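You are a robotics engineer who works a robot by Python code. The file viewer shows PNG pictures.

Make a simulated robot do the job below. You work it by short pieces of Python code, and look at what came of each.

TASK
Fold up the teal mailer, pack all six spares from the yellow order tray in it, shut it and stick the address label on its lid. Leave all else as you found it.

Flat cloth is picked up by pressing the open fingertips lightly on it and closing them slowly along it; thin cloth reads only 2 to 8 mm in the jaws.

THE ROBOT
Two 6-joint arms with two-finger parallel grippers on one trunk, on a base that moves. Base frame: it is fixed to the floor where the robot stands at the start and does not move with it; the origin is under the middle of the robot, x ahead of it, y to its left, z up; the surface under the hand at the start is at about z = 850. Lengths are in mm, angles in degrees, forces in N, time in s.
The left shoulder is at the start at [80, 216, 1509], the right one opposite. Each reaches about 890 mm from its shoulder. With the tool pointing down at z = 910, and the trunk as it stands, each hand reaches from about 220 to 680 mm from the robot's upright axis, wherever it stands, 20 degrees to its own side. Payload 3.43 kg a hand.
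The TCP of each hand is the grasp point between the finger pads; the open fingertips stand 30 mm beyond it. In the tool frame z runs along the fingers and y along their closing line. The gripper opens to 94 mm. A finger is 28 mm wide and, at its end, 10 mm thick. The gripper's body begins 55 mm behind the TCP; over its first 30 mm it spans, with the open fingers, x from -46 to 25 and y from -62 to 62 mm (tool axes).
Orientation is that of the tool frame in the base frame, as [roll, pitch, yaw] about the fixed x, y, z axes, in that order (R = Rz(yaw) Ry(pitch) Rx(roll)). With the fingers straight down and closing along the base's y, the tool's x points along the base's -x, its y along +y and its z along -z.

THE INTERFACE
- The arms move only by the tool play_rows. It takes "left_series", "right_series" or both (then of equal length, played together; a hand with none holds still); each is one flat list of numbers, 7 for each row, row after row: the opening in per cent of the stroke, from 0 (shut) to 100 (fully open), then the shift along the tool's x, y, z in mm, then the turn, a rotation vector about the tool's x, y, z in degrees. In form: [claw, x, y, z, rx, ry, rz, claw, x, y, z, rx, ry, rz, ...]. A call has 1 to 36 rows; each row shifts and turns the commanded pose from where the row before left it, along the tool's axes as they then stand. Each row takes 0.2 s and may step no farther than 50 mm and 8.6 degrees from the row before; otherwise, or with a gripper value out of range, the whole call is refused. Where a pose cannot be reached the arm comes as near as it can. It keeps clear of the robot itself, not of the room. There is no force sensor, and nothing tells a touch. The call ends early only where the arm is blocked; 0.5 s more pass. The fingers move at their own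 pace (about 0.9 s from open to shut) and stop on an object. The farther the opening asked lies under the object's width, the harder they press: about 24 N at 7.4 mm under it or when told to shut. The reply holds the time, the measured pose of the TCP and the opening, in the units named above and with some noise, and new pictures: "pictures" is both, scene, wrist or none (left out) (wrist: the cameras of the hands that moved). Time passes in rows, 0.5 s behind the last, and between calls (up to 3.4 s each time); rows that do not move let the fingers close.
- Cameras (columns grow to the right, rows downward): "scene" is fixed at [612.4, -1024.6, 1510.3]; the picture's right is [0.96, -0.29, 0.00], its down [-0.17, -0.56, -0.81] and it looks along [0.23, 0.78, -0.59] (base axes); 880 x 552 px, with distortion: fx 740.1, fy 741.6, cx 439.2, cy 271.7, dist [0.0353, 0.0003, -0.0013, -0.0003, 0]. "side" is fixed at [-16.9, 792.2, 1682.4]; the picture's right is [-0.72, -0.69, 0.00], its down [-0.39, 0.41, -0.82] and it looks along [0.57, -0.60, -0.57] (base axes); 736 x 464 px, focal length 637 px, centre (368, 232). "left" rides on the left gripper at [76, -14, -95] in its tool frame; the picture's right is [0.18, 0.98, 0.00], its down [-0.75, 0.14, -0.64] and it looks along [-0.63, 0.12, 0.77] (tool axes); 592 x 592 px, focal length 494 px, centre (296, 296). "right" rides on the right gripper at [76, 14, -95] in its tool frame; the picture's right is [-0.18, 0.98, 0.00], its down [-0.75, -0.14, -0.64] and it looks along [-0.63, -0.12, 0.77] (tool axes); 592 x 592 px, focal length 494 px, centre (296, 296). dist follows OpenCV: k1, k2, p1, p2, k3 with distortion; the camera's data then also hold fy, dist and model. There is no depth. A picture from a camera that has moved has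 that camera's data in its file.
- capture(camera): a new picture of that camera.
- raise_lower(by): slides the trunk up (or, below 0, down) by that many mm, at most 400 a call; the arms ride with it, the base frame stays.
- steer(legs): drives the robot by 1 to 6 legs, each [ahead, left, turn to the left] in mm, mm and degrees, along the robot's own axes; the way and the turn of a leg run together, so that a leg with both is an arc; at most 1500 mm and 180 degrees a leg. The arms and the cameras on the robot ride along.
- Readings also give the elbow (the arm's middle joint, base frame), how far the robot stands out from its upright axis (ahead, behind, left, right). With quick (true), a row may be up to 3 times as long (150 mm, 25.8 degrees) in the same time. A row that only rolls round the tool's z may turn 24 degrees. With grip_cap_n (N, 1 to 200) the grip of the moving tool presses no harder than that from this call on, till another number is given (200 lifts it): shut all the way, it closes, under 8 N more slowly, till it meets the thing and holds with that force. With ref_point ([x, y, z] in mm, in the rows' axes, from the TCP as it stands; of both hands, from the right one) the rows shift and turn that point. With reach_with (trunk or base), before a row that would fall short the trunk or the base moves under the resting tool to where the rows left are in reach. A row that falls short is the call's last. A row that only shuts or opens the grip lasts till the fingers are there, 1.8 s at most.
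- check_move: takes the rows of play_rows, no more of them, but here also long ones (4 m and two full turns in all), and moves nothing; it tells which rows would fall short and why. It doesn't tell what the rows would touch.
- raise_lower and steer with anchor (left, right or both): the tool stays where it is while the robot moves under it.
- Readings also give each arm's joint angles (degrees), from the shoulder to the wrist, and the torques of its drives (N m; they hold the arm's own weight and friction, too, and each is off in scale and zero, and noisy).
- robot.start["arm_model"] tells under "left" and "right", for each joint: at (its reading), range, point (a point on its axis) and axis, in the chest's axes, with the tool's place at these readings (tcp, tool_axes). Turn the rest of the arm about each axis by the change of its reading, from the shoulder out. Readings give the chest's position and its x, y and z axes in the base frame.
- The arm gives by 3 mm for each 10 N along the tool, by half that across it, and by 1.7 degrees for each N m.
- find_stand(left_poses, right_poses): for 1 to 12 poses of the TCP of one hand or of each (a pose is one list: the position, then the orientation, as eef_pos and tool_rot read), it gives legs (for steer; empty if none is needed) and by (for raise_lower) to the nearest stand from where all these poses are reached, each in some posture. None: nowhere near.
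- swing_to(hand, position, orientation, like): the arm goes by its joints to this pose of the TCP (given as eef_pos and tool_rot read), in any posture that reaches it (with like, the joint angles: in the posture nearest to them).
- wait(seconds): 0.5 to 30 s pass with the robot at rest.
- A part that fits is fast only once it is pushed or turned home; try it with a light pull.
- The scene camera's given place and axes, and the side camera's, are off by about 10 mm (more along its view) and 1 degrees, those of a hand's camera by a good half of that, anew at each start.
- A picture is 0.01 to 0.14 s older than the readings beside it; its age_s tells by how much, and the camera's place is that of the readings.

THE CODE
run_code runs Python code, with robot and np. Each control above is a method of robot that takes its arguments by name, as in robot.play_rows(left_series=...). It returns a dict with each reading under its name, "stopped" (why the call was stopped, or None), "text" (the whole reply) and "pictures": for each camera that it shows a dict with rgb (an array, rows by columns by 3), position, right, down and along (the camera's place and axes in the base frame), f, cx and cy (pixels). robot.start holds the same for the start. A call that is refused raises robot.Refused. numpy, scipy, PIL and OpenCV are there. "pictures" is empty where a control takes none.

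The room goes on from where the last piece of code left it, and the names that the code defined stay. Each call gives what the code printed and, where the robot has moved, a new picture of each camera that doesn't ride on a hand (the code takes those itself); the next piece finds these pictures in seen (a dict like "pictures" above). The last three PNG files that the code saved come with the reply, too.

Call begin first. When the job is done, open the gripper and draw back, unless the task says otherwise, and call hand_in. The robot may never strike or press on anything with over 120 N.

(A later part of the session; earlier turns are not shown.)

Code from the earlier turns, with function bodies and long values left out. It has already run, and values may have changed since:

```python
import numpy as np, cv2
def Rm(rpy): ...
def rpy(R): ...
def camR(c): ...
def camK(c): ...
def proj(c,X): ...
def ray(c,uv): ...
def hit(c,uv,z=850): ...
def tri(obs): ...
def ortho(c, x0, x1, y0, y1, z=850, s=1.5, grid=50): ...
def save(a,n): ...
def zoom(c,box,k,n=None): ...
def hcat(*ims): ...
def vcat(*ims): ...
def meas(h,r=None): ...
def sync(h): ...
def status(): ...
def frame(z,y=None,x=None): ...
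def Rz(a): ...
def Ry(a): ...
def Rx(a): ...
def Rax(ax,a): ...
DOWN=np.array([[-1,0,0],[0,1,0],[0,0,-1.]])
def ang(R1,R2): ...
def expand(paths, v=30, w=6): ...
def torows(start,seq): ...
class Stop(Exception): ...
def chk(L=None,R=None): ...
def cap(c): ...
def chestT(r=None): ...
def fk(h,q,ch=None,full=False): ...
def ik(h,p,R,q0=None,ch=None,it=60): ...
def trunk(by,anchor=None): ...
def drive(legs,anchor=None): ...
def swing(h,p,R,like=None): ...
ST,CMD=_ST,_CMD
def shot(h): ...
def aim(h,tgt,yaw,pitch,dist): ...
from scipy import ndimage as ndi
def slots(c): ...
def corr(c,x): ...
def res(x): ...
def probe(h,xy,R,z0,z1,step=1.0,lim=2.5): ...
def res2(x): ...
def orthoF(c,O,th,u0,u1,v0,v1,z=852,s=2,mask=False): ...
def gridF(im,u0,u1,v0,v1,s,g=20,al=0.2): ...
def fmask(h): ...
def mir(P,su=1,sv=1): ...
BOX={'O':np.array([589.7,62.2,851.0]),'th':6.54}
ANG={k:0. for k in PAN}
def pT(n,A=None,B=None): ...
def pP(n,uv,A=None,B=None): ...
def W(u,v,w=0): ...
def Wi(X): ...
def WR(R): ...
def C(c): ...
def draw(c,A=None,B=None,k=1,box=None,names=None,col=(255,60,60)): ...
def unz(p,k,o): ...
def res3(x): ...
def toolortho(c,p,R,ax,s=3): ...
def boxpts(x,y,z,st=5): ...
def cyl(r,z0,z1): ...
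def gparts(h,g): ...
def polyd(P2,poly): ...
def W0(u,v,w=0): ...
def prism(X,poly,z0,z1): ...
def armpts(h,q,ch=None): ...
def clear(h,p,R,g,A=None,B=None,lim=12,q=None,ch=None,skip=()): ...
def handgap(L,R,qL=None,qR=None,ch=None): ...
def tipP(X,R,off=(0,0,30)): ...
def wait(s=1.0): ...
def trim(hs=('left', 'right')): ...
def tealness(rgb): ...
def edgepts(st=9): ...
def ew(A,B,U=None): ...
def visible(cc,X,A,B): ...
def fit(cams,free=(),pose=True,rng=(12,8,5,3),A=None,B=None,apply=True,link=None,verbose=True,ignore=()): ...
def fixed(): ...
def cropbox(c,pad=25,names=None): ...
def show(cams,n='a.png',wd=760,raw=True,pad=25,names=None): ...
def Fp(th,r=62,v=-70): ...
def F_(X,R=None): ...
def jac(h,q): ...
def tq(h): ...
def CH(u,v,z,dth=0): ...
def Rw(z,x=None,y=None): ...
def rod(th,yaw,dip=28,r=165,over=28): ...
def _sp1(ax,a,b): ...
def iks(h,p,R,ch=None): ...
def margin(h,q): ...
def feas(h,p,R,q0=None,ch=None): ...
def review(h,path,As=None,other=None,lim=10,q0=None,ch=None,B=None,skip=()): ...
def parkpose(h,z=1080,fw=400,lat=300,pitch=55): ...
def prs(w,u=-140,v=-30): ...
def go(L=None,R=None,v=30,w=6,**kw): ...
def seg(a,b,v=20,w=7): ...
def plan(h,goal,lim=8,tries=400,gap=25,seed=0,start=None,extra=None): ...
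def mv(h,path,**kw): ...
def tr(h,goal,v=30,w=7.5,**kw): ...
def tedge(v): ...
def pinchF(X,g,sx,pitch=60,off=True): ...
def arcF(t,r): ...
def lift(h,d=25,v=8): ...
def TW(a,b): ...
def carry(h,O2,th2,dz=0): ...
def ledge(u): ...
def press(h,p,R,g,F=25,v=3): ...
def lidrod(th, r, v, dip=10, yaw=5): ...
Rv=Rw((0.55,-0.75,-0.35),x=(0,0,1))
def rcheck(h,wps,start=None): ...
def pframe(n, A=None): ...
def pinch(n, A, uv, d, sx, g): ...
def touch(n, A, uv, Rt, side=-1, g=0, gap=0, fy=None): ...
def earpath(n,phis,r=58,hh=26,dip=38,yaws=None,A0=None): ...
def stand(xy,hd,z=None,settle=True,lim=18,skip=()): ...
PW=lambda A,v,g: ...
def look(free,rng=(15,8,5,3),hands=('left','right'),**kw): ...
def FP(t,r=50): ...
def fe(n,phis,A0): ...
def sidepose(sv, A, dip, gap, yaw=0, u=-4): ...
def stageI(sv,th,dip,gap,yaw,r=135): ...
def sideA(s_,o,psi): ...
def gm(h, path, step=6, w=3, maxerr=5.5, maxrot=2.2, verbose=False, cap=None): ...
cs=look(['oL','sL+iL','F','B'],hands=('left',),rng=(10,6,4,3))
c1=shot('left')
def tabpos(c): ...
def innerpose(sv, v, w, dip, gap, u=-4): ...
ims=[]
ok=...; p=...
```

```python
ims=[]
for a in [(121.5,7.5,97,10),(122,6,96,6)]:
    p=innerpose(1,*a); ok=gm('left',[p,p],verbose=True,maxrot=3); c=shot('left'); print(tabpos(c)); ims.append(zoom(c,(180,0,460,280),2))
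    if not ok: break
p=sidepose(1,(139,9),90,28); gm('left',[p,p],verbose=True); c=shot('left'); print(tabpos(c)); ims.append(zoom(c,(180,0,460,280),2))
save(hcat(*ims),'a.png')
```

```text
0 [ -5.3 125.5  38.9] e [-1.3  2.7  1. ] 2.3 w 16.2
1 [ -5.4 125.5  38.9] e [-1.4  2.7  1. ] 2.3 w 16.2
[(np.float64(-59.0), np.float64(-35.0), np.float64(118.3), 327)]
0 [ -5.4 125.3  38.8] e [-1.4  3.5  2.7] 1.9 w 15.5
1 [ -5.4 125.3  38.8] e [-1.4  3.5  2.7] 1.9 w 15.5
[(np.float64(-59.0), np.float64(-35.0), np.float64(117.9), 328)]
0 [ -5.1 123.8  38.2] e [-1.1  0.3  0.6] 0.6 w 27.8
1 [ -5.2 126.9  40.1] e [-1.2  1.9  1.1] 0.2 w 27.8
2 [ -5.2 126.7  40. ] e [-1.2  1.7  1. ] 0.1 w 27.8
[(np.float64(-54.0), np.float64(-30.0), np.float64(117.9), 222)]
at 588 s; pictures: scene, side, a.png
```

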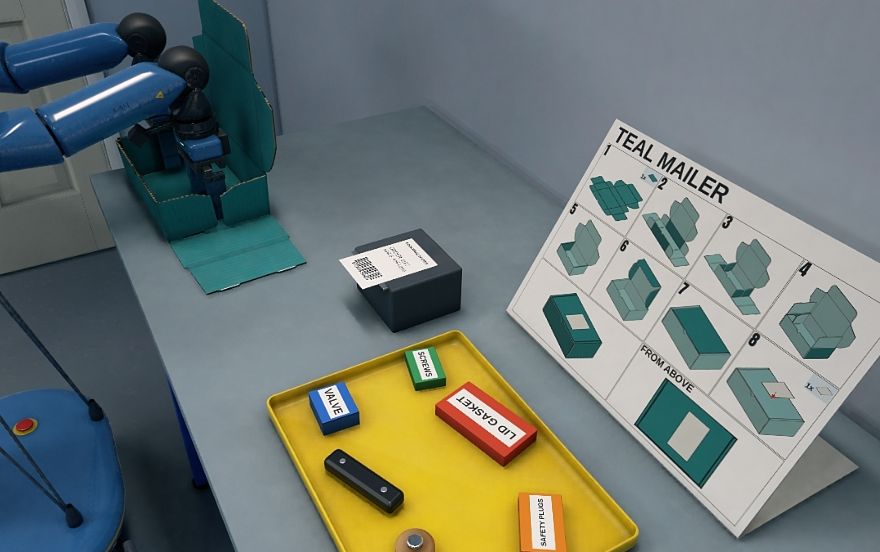

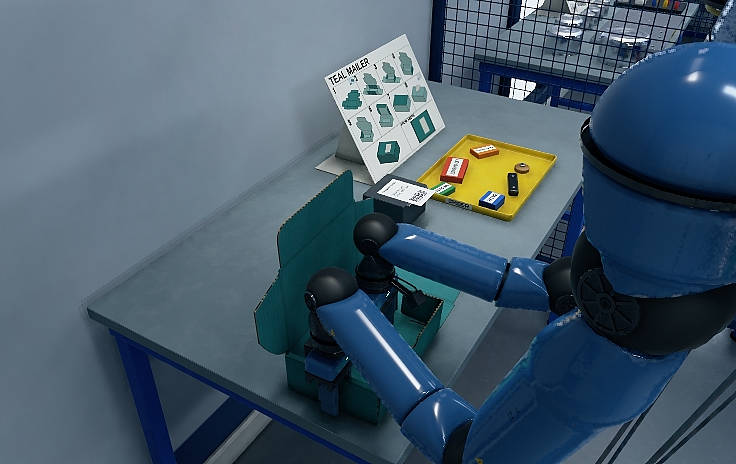

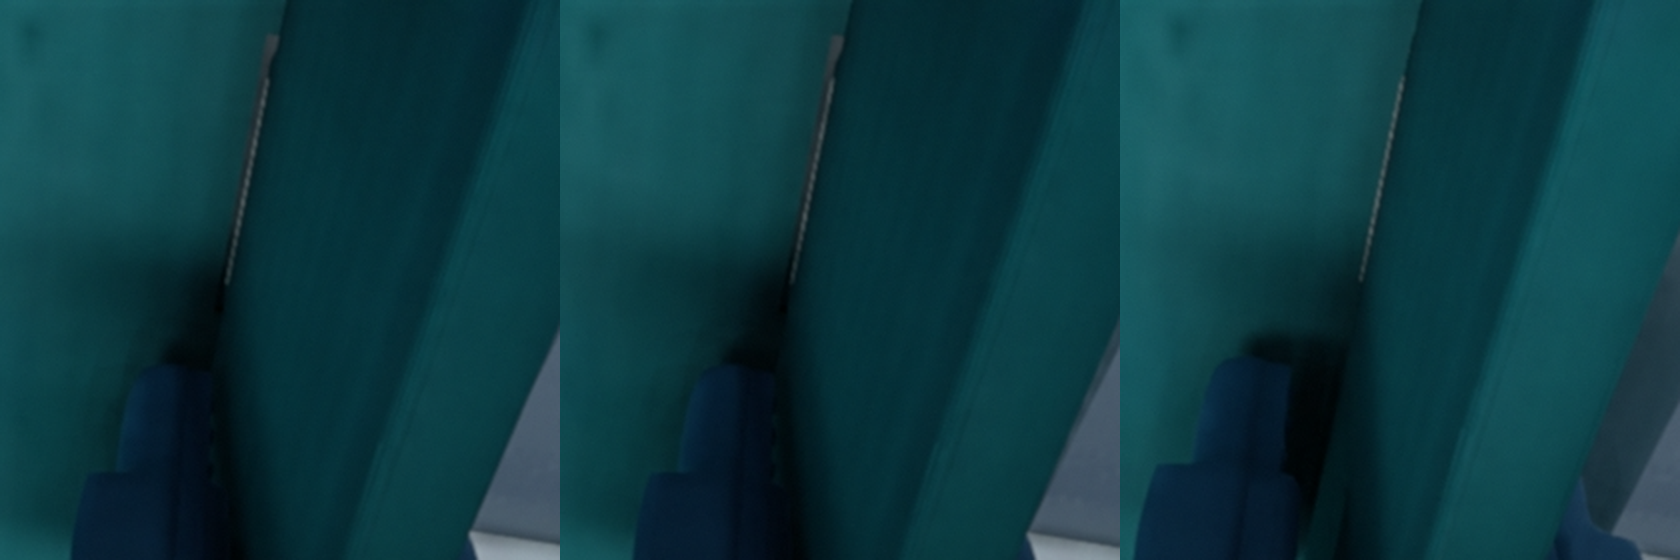

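```python
p=sidepose(1,(150,10),90,52); gm('left',[p,p]); c0=shot('left')
ANG.update(oL=89,sL=90,iL=90)
ok=gm('left',[sidepose(1,(150,90),84,52)],step=15)
c1=shot('left')
lift('right',14,v=4); go(R=[(W(0,-48,125),None)],v=15)
go(L=[(W(-30,200,170),WR(Ry(-15)@DOWN),100)])
Rv=Rw((0.12,0.35,-0.93),x=(0,-1,0))
tr('right',(W(-5,45,95),Rv,100)); go(R=[(None,None)])
cs=look(['oL','F','B'],hands=('right',),rng=(8,5,3))
save(vcat(hcat(c0['rgb'][:440],c1['rgb'][:440]),zoom(cs[2],(0,0,592,400),2)),'a.png')
```

```text
Traceback (most recent call last):
  File "code85", line 4, in <module>
    ok=gm('left',[sidepose(1,(150,90),84,52)],step=15)
  File "code79", line 7, in gm
    mv(h,[tuple(wp)],v=max(step/2,3)+0.01,w=w,cap=cap); p,R=meas(h); e=p-CMD[h][0]; a=ang(R,CMD[h][1])
    ~~^^^^^^^^^^^^^^^^^^^^^^^^^^^^^^^^^^^^^^^^^^^^^^^^
Stop: precheck left row 1/2 q=[ -18.   14.    0.  103.    6. -116.   25.]
at 593 s; pictures: scene, side
```

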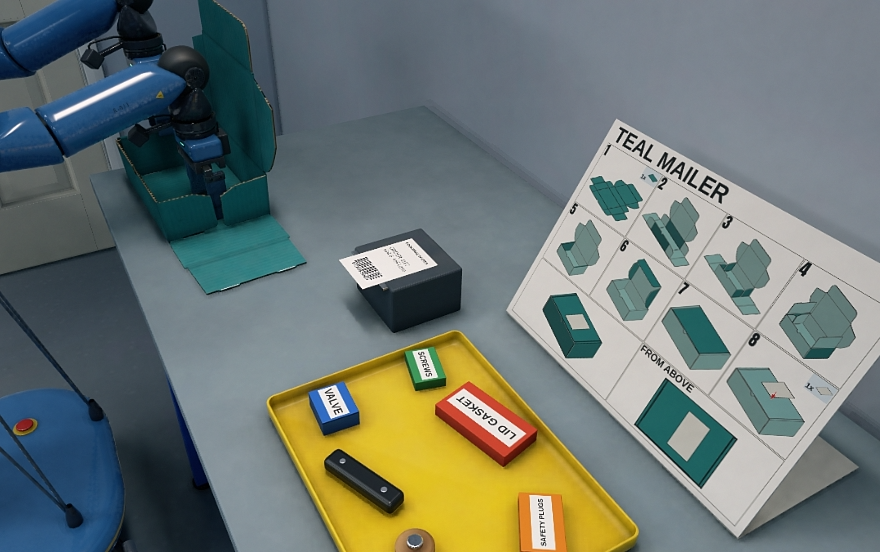

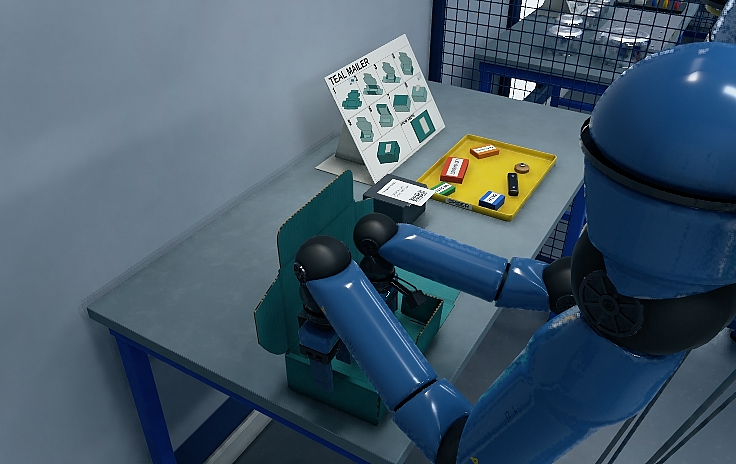

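```python
go(L=[(W(-5,130,120),WR(Ry(-12)@DOWN),55)],v=10,w=3); c1=shot('left')
lift('right',14,v=4); go(R=[(W(5,-48,90),WR(Ry(-8)@DOWN))],v=15)
go(L=[(W(-60,230,160),WR(Ry(-25)@DOWN),100)])
Rv=Rw((0.2,0.3,-0.93),x=(0,-1,0))
tr('right',(W(-5,40,85),Rv,100)); go(R=[(None,None)])
cs=look(['oL','F','B'],hands=('right',),rng=(8,5,3))
save(vcat(hcat(c0['rgb'][:440],c1['rgb'][:440]),zoom(cs[2],(0,0,592,400),2)),'a.png')
```

```text
fit O [555.9 188.3] th 15.20 {'oL': (89.7, 0.2), 'F': (84.1, 0.4), 'B': (88.8, 0.1)} n [593, 463, 131] med 0.55
at 602 s; pictures: scene, side, a.png
```

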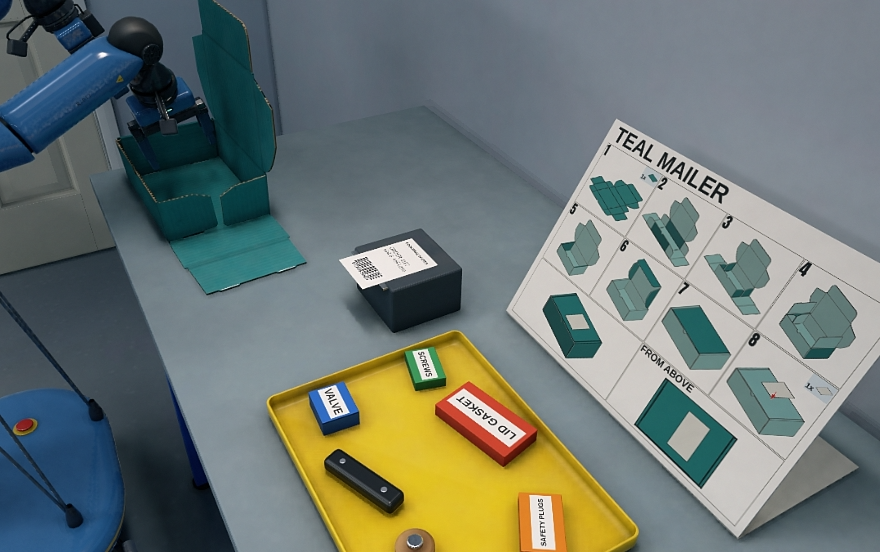

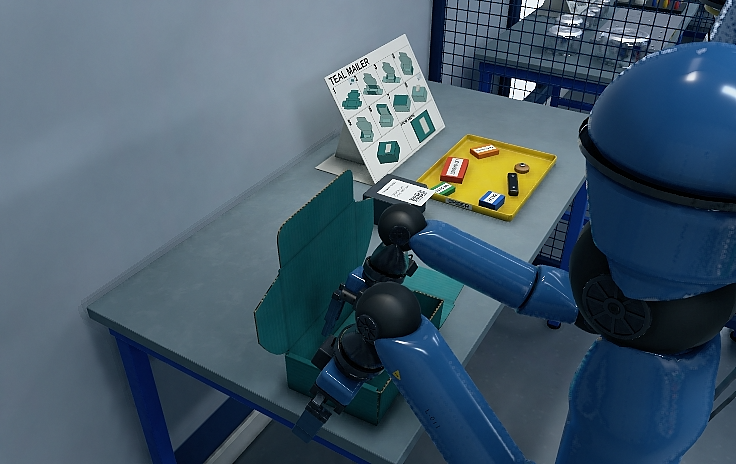

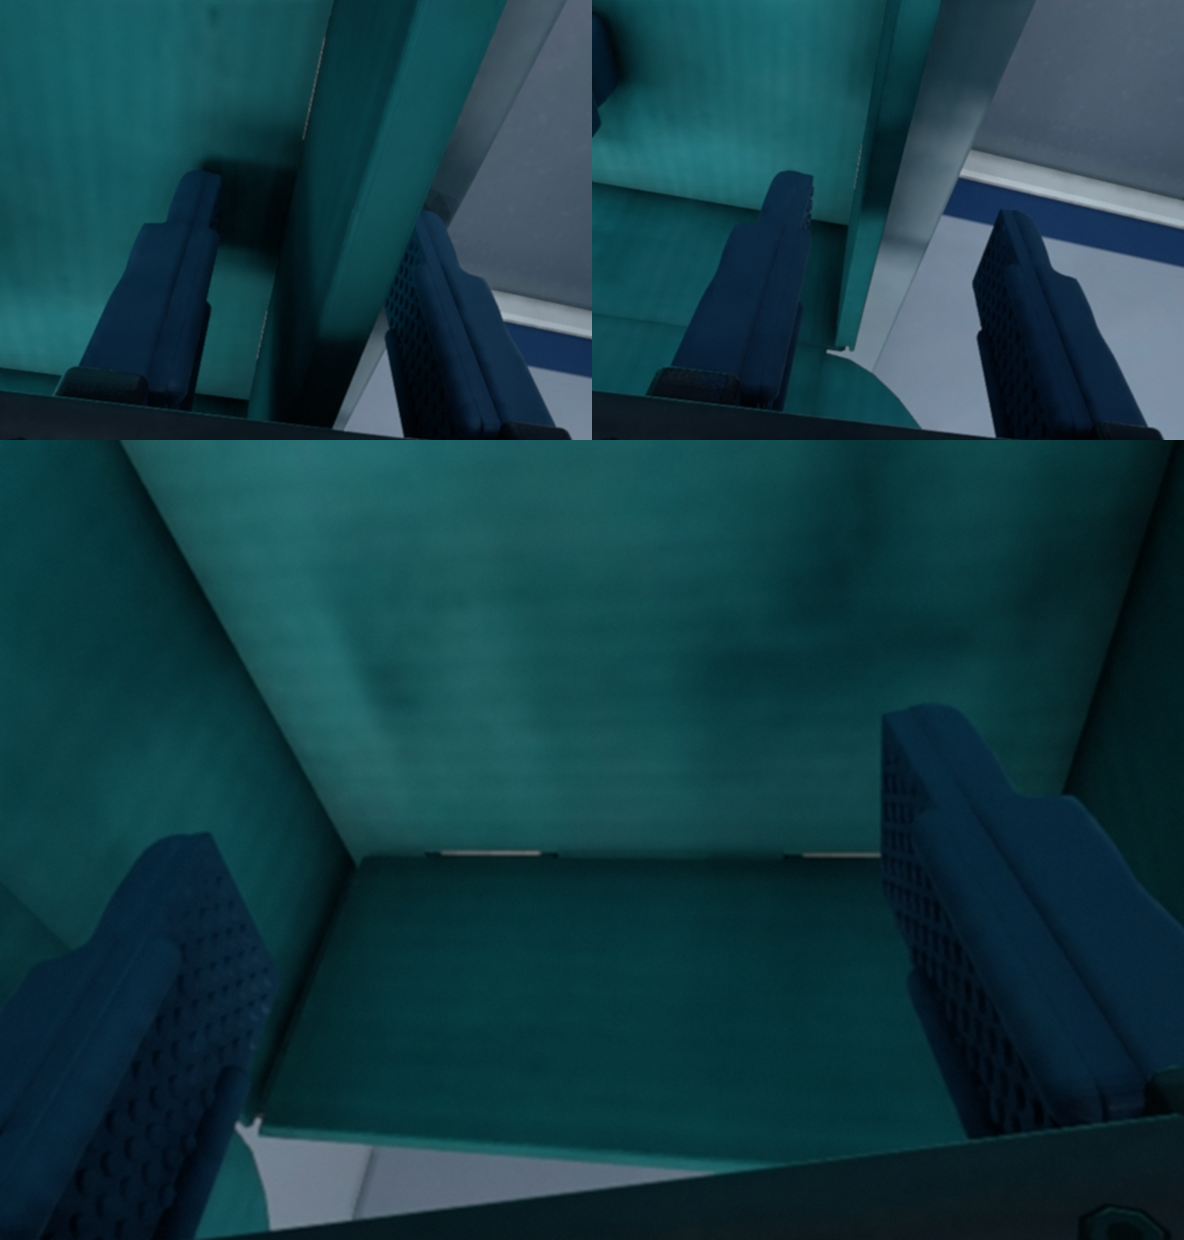

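```python
def wallortho(c,v,u0=-85,u1=85,w0=-8,w1=20,s=9):
    U,Wq=np.meshgrid(np.arange(u0,u1,1/s),np.arange(w1,w0,-1/s))
    X=np.stack([U,np.full_like(U,v),Wq],-1)@Rz(BOX['th']).T+np.r_[BOX['O'][:2],850]
    uv=proj(C(c),X).astype(np.float32); im=cv2.remap(np.ascontiguousarray(c['rgb']),uv[...,0],uv[...,1],cv2.INTER_CUBIC)
    im=np.clip(255*(im/255.)**0.6,0,255).astype(np.uint8)
    for w in range(int(w0)+1,int(w1),2 if w1-w0<50 else 10): r=int((w1-w)*s); cv2.line(im,(0,r),(14,r),(255,255,0),1); cv2.putText(im,str(w),(16,r+4),0,.4,(255,255,0),1)
    return im
tabL0=cs[2]
a=wallortho(cs[2],119.5)
b=np.clip(255*(zoom(cs[2],(195,185,305,225),13)/255.)**0.6,0,255).astype(np.uint8)
save(vcat(a,b),'a.png')
```

```text
at 602 s; pictures: a.png
```

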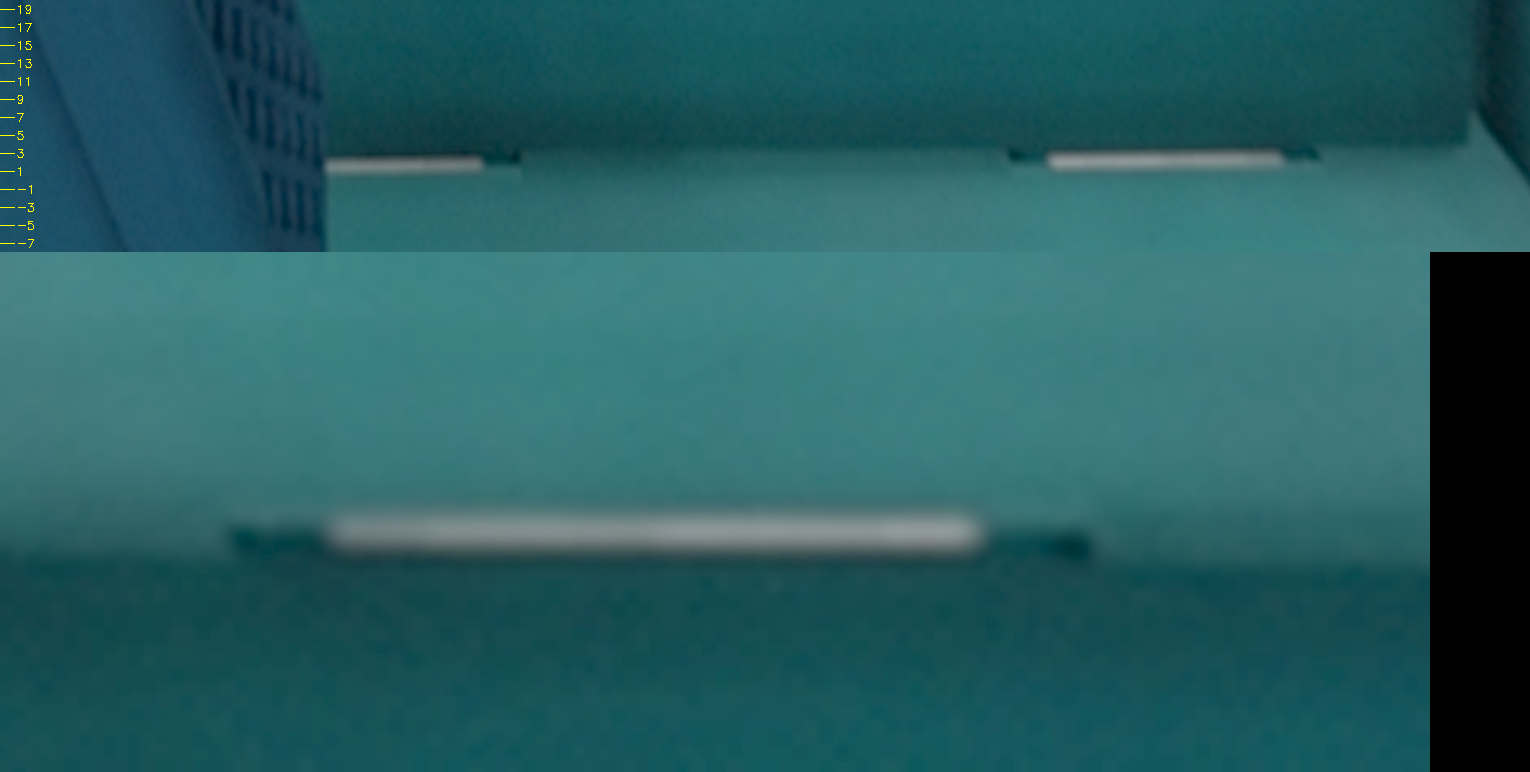

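```python
Rt=WR(Ry(-16)@DOWN)
def topP(w,sv=1,u=0,v=122.5): return (tipP(W(u,sv*v,w),Rt,(14,0,30)),Rt,0)
tr('left',topP(97)); go(L=[topP(86)],v=4)
ims=[]
for w in (83,81,79,77,75,73):
    go(L=[topP(w)],v=2); p,R=meas('left'); print(w,Wi(p+R@[14,0,30]),p-CMD['left'][0])
    if w in (83,79,75,73): ims.append(wallortho(shot('right'),119.5,-70,70,-4,10))
go(L=[topP(97)],v=5); ims.append(wallortho(shot('right'),119.5,-70,70,-4,10))
save(vcat(*ims),'a.png')
```

```text
Traceback (most recent call last):
  File "code88", line 4, in <module>
    tr('left',topP(97)); go(L=[topP(86)],v=4)
    ~~^^^^^^^^^^^^^^^^^
Stop: no plan: gap 13.6
at 602 s; pictures: none, as the robot has not moved
```

```python
Rt=Rw((0.2,-0.45,-0.87),x=(-1,0,0))
def lowpt(R,g=0):
    Cn=np.array([[x,y,30] for x in (-13,13) for y in (-g*.47-9,g*.47+9)]); return Cn[np.argmin(Cn@R[2])]
def topP(w,sv=1,u=0,v=123): return (tipP(W(u,sv*v,w),Rt,lowpt(Rt)),Rt,0)
tr('left',topP(97)); go(L=[topP(86)],v=4)
ims=[]
for w in (83,81,79,77,75,73):
    go(L=[topP(w)],v=2); p,R=meas('left'); print(w,Wi(p+R@lowpt(Rt)),p-CMD['left'][0])
    if w in (83,79,75,73): ims.append(wallortho(shot('right'),119.5,-70,70,-4,10))
go(L=[topP(97)],v=5); ims.append(wallortho(shot('right'),119.5,-70,70,-4,10))
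save(vcat(*ims),'a.png')
```

```text
83 [ -0.7 123.4  84.1] [-0.9  0.3  1. ]
81 [ -2.1 124.1  81.9] [-2.4  0.6  0.8]
79 [ -1.6 124.8  80.1] [-2.1  1.4  1. ]
77 [ -1.7 124.6  79.6] [-2.2  1.3  2.5]
75 [ -3.1 124.8  80.8] [-3.6  1.1  5.7]
73 [ -1.6 125.3  79.2] [-2.4  2.1  6.1]
at 610 s; pictures: scene, side, a.png
```

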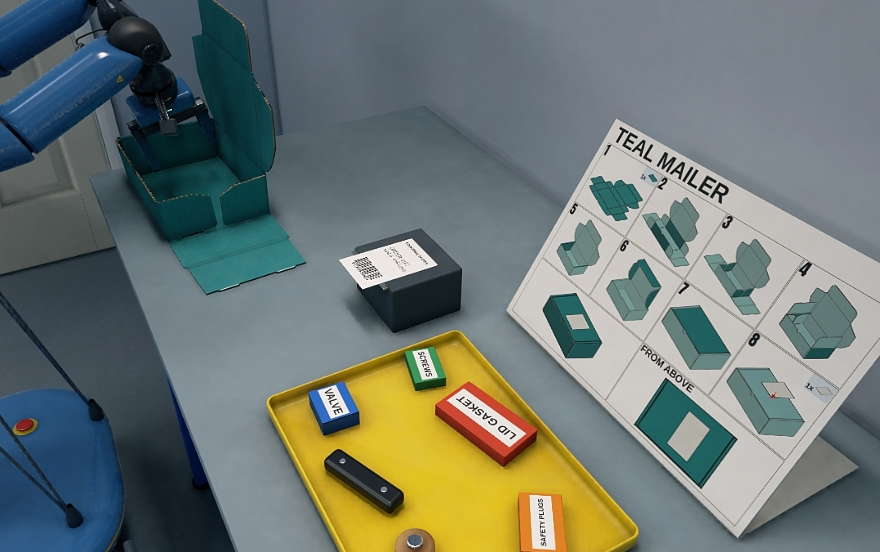

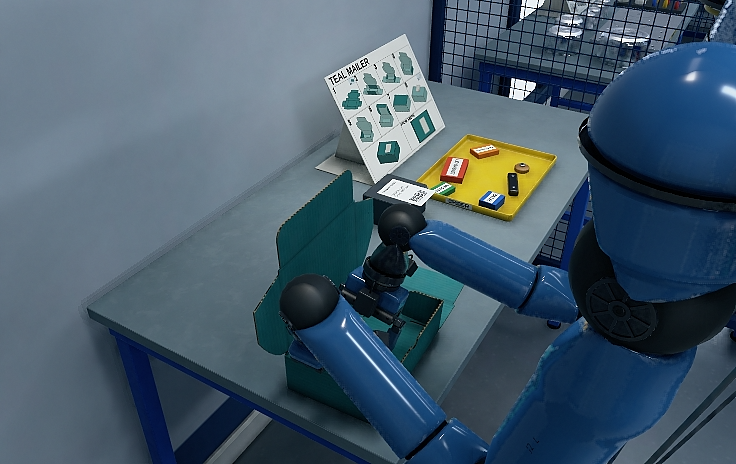

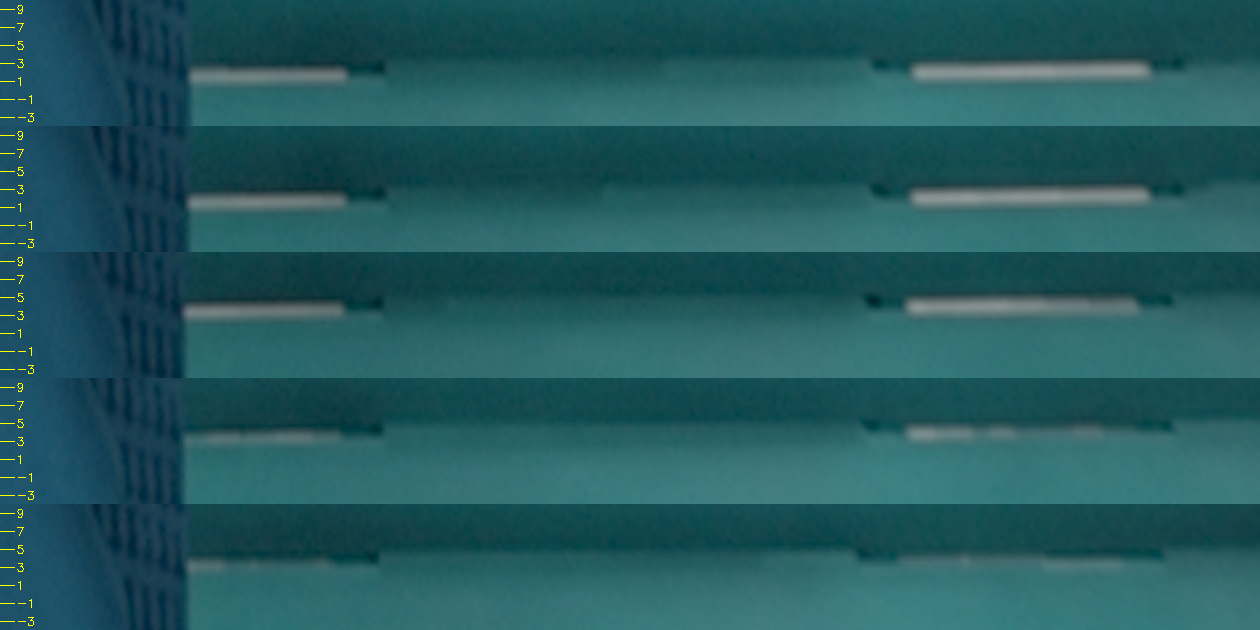

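```python
cs=look(['F','B'],hands=('right',),rng=(5,3))
go(L=[topP(84,v=121)],v=4)
ims=[]
for w in (79,76,73,71,69):
    go(L=[topP(w,v=121)],v=2); p,R=meas('left'); print(w,Wi(p+R@lowpt(Rt)),p-CMD['left'][0])
    if w in (76,71,69): ims.append(wallortho(shot('right'),119.5,-70,70,-4,10))
go(L=[topP(97)],v=5); c=shot('right'); ims.append(wallortho(c,119.5,-70,70,-4,10))
save(vcat(*ims,zoom(c,(0,100,592,400),2)),'a.png')
```

```text
fit O [554.9 188.4] th 15.30 {'F': (85.3, 0.3), 'B': (88.5, 0.1)} n [595, 368, 141] med 0.51
79 [ -0.7 122.7  80.6] [-1.3  1.7  1.5]
76 [ -0.4 122.3  77. ] [-0.9  1.4  0.9]
73 [ -0.6 120.6  75.8] [-0.6 -0.3  2.7]
71 [ -1.1 121.8  73. ] [-1.4  0.7  1.9]
69 [ -2.  121.3  71.7] [-2.1 -0.   2.6]
at 616 s; pictures: scene, side, a.png
```

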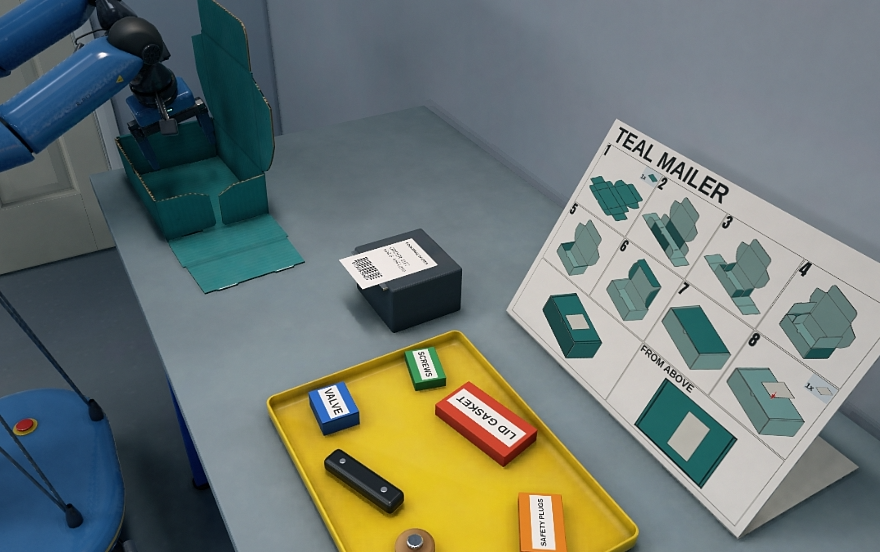

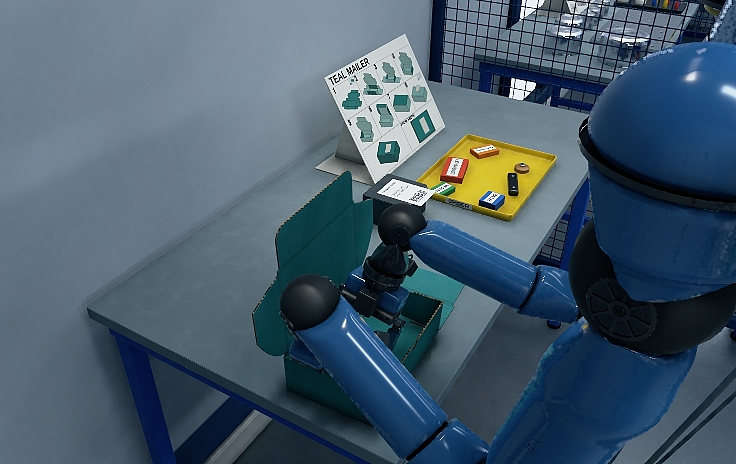

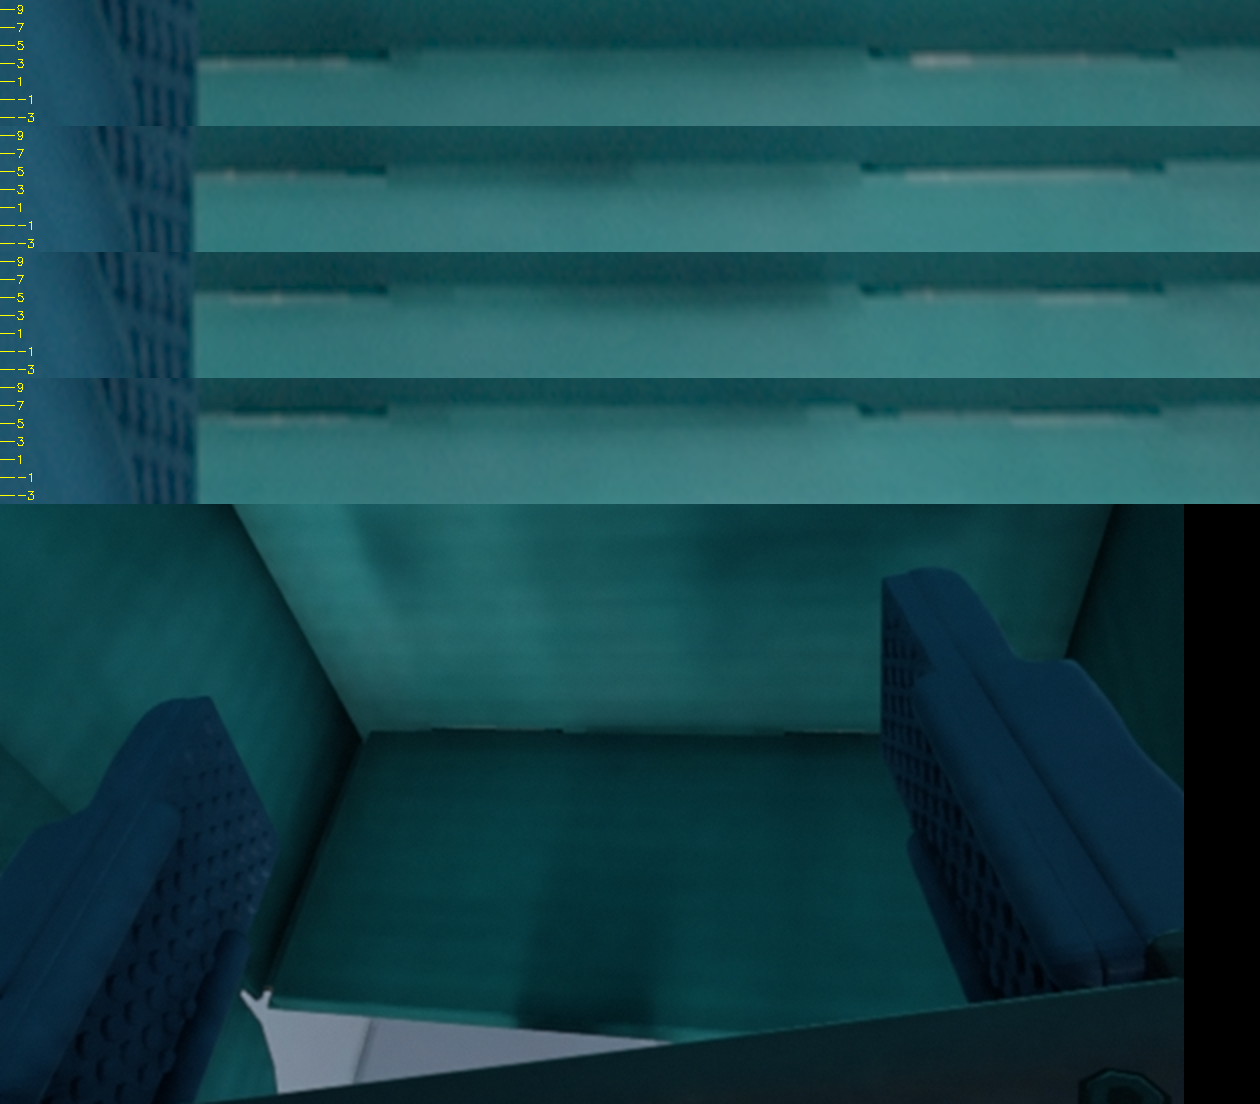

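```python
import glob
fs=sorted(glob.glob('lib*.py'))
s=''
for f in fs[3:]:
    s+='##### '+f+'\n'+open(f).read()
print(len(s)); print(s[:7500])
```

```text
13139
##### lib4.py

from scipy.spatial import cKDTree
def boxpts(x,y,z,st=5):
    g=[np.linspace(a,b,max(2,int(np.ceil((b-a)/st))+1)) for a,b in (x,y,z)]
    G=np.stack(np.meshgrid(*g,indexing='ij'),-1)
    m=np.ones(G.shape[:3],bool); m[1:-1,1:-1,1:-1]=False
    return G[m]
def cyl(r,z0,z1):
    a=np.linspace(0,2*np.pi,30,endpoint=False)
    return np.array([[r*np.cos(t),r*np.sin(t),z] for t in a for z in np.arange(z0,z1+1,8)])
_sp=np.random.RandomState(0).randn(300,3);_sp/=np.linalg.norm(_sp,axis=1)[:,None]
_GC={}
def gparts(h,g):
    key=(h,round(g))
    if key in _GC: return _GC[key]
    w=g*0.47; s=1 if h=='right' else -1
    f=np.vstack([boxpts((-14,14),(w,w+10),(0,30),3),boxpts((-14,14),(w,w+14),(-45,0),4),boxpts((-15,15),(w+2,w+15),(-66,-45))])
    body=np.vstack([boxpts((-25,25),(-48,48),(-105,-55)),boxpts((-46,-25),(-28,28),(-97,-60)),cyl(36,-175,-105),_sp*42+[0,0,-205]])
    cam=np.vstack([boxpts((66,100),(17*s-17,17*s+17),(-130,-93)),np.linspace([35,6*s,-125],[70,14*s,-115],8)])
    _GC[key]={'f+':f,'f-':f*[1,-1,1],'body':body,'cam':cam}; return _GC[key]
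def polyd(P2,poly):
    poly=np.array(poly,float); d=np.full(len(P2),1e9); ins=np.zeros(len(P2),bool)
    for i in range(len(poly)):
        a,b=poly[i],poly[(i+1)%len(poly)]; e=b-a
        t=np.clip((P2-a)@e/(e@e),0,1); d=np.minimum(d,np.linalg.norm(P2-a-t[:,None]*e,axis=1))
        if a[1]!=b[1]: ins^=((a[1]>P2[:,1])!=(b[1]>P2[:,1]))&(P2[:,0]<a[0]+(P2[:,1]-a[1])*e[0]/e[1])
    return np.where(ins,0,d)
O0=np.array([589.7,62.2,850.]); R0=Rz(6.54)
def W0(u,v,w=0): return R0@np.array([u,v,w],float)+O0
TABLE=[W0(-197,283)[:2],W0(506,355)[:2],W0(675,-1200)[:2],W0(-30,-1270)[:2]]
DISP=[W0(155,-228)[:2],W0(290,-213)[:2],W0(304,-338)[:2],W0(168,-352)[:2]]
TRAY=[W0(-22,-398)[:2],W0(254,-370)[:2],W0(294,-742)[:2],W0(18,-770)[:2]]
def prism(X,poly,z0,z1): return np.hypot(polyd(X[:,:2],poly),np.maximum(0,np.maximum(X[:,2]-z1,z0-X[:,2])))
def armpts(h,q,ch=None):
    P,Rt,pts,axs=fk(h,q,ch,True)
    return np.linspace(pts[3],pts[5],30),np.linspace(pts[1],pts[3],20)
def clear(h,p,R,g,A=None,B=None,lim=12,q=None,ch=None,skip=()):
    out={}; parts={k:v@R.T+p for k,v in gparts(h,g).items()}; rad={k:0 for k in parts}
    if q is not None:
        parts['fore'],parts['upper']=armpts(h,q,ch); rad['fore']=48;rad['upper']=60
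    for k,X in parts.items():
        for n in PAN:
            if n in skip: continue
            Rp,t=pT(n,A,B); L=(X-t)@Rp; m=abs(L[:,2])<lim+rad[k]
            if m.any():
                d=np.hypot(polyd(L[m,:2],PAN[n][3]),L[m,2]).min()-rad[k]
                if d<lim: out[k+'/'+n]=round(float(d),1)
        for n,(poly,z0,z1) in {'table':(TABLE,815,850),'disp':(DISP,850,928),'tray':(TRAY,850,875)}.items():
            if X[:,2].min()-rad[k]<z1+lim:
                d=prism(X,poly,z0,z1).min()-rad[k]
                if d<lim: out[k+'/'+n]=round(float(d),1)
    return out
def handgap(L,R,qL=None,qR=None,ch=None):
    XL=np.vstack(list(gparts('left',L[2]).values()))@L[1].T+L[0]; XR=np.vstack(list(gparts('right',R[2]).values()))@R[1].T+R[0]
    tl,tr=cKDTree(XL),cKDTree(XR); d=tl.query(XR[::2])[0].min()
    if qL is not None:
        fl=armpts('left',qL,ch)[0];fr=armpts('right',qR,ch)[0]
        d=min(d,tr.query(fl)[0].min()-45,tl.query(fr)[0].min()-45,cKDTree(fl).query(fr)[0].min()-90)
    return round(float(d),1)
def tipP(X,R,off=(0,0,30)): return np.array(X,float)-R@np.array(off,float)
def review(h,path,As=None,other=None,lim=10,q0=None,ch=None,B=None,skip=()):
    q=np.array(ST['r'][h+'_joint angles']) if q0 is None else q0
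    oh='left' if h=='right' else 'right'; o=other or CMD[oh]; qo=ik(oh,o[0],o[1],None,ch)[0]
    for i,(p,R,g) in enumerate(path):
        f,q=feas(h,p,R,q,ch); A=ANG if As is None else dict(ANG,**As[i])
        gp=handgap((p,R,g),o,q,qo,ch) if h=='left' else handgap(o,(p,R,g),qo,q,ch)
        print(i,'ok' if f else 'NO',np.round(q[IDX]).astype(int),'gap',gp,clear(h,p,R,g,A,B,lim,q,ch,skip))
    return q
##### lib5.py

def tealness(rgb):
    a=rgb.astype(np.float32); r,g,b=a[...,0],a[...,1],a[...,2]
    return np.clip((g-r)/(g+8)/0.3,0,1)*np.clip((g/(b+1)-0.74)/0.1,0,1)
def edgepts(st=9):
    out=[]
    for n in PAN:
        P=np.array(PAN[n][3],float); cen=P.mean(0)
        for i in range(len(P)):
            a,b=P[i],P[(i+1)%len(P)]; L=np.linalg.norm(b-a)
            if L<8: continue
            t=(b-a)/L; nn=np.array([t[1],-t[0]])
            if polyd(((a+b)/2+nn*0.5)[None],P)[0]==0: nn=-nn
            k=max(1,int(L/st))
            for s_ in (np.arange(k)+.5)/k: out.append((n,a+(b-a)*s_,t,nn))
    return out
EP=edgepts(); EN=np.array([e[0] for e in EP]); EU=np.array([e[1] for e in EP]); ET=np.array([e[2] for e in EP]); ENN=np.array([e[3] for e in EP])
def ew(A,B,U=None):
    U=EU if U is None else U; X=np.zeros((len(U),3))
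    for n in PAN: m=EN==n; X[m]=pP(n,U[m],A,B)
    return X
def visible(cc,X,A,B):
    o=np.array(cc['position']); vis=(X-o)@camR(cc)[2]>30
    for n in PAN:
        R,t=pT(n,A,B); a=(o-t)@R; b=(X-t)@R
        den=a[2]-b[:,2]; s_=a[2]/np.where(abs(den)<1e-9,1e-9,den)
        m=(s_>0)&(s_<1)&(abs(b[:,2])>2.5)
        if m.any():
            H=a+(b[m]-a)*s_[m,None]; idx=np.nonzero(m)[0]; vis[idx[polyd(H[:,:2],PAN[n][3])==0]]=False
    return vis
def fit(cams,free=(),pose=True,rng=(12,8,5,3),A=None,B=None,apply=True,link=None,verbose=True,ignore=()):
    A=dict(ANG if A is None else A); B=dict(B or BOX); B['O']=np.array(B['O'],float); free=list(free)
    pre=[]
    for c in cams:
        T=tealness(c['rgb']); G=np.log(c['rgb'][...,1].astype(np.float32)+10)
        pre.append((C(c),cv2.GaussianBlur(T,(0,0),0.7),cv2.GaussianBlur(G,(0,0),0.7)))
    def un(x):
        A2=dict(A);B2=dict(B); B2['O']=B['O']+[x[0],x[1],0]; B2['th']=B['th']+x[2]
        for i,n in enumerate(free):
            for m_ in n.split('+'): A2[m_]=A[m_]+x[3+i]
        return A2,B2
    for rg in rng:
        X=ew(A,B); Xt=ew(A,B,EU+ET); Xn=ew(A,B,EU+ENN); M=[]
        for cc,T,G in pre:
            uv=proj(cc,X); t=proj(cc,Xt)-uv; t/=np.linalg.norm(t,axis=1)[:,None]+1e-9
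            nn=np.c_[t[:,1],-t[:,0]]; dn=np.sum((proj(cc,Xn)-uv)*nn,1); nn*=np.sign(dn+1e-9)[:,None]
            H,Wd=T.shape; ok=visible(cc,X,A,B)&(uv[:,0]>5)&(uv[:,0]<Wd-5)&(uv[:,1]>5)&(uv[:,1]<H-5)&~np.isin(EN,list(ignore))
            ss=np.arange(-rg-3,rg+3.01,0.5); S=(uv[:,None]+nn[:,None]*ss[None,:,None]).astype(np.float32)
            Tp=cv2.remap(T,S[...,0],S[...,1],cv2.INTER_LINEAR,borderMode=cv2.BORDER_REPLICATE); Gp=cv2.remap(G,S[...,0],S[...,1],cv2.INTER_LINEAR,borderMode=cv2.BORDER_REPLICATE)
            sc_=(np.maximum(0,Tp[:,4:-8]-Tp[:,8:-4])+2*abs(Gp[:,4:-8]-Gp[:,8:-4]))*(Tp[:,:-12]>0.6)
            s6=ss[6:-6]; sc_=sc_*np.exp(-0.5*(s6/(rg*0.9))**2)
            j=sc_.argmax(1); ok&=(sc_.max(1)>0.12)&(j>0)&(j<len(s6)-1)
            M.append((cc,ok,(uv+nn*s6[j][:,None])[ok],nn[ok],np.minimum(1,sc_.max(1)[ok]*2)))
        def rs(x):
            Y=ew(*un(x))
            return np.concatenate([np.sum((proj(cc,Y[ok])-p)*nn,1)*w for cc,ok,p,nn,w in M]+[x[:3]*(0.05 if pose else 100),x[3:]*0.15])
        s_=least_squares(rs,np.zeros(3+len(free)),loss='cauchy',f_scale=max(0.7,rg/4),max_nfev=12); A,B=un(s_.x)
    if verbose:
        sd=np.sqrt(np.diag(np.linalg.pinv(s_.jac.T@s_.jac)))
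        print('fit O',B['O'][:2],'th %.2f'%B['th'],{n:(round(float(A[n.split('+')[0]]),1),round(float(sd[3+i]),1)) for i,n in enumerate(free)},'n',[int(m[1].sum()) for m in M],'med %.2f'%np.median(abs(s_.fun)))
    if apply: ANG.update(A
at 616 s; pictures: none, as the robot has not moved
```

```python
import inspect
cs=look(['F','B','lid','oL'],(8,5,3),('right',))
save(vcat(cs[0]['rgb'],cs[1]['rgb']),'a.png')
show(cs,'b.png',wd=600)
status()
```

```text
fit O [553.5 191. ] th 15.13 {'F': (86.1, 0.3), 'B': (88.3, 0.3), 'lid': (-0.2, 0.4), 'oL': (89.8, 0.3)} n [593, 388, 136] med 0.50
left p [525.8 316.  981.1] rpy [-151.8   10.2 -159.2] w 0.0 err [-1.3  0.8  1.5] [-0.4 -0.1  0.2] q [ -9.   6.   0. 112.  23. -98.  24.]
right p [541.7 227.7 941.9] rpy [-166.5   17.2  -70.4] w 93.8 err [4.1 0.7 6.9] [ 0.3 -0.7  0.1] q [-18.   8.   0. 104.  14. -95. -75.]
t 616.2 chest [52.1, 159.4, 1402.0] base [54.3, 158.0, 10.7]
at 616 s; pictures: a.png, b.png
```

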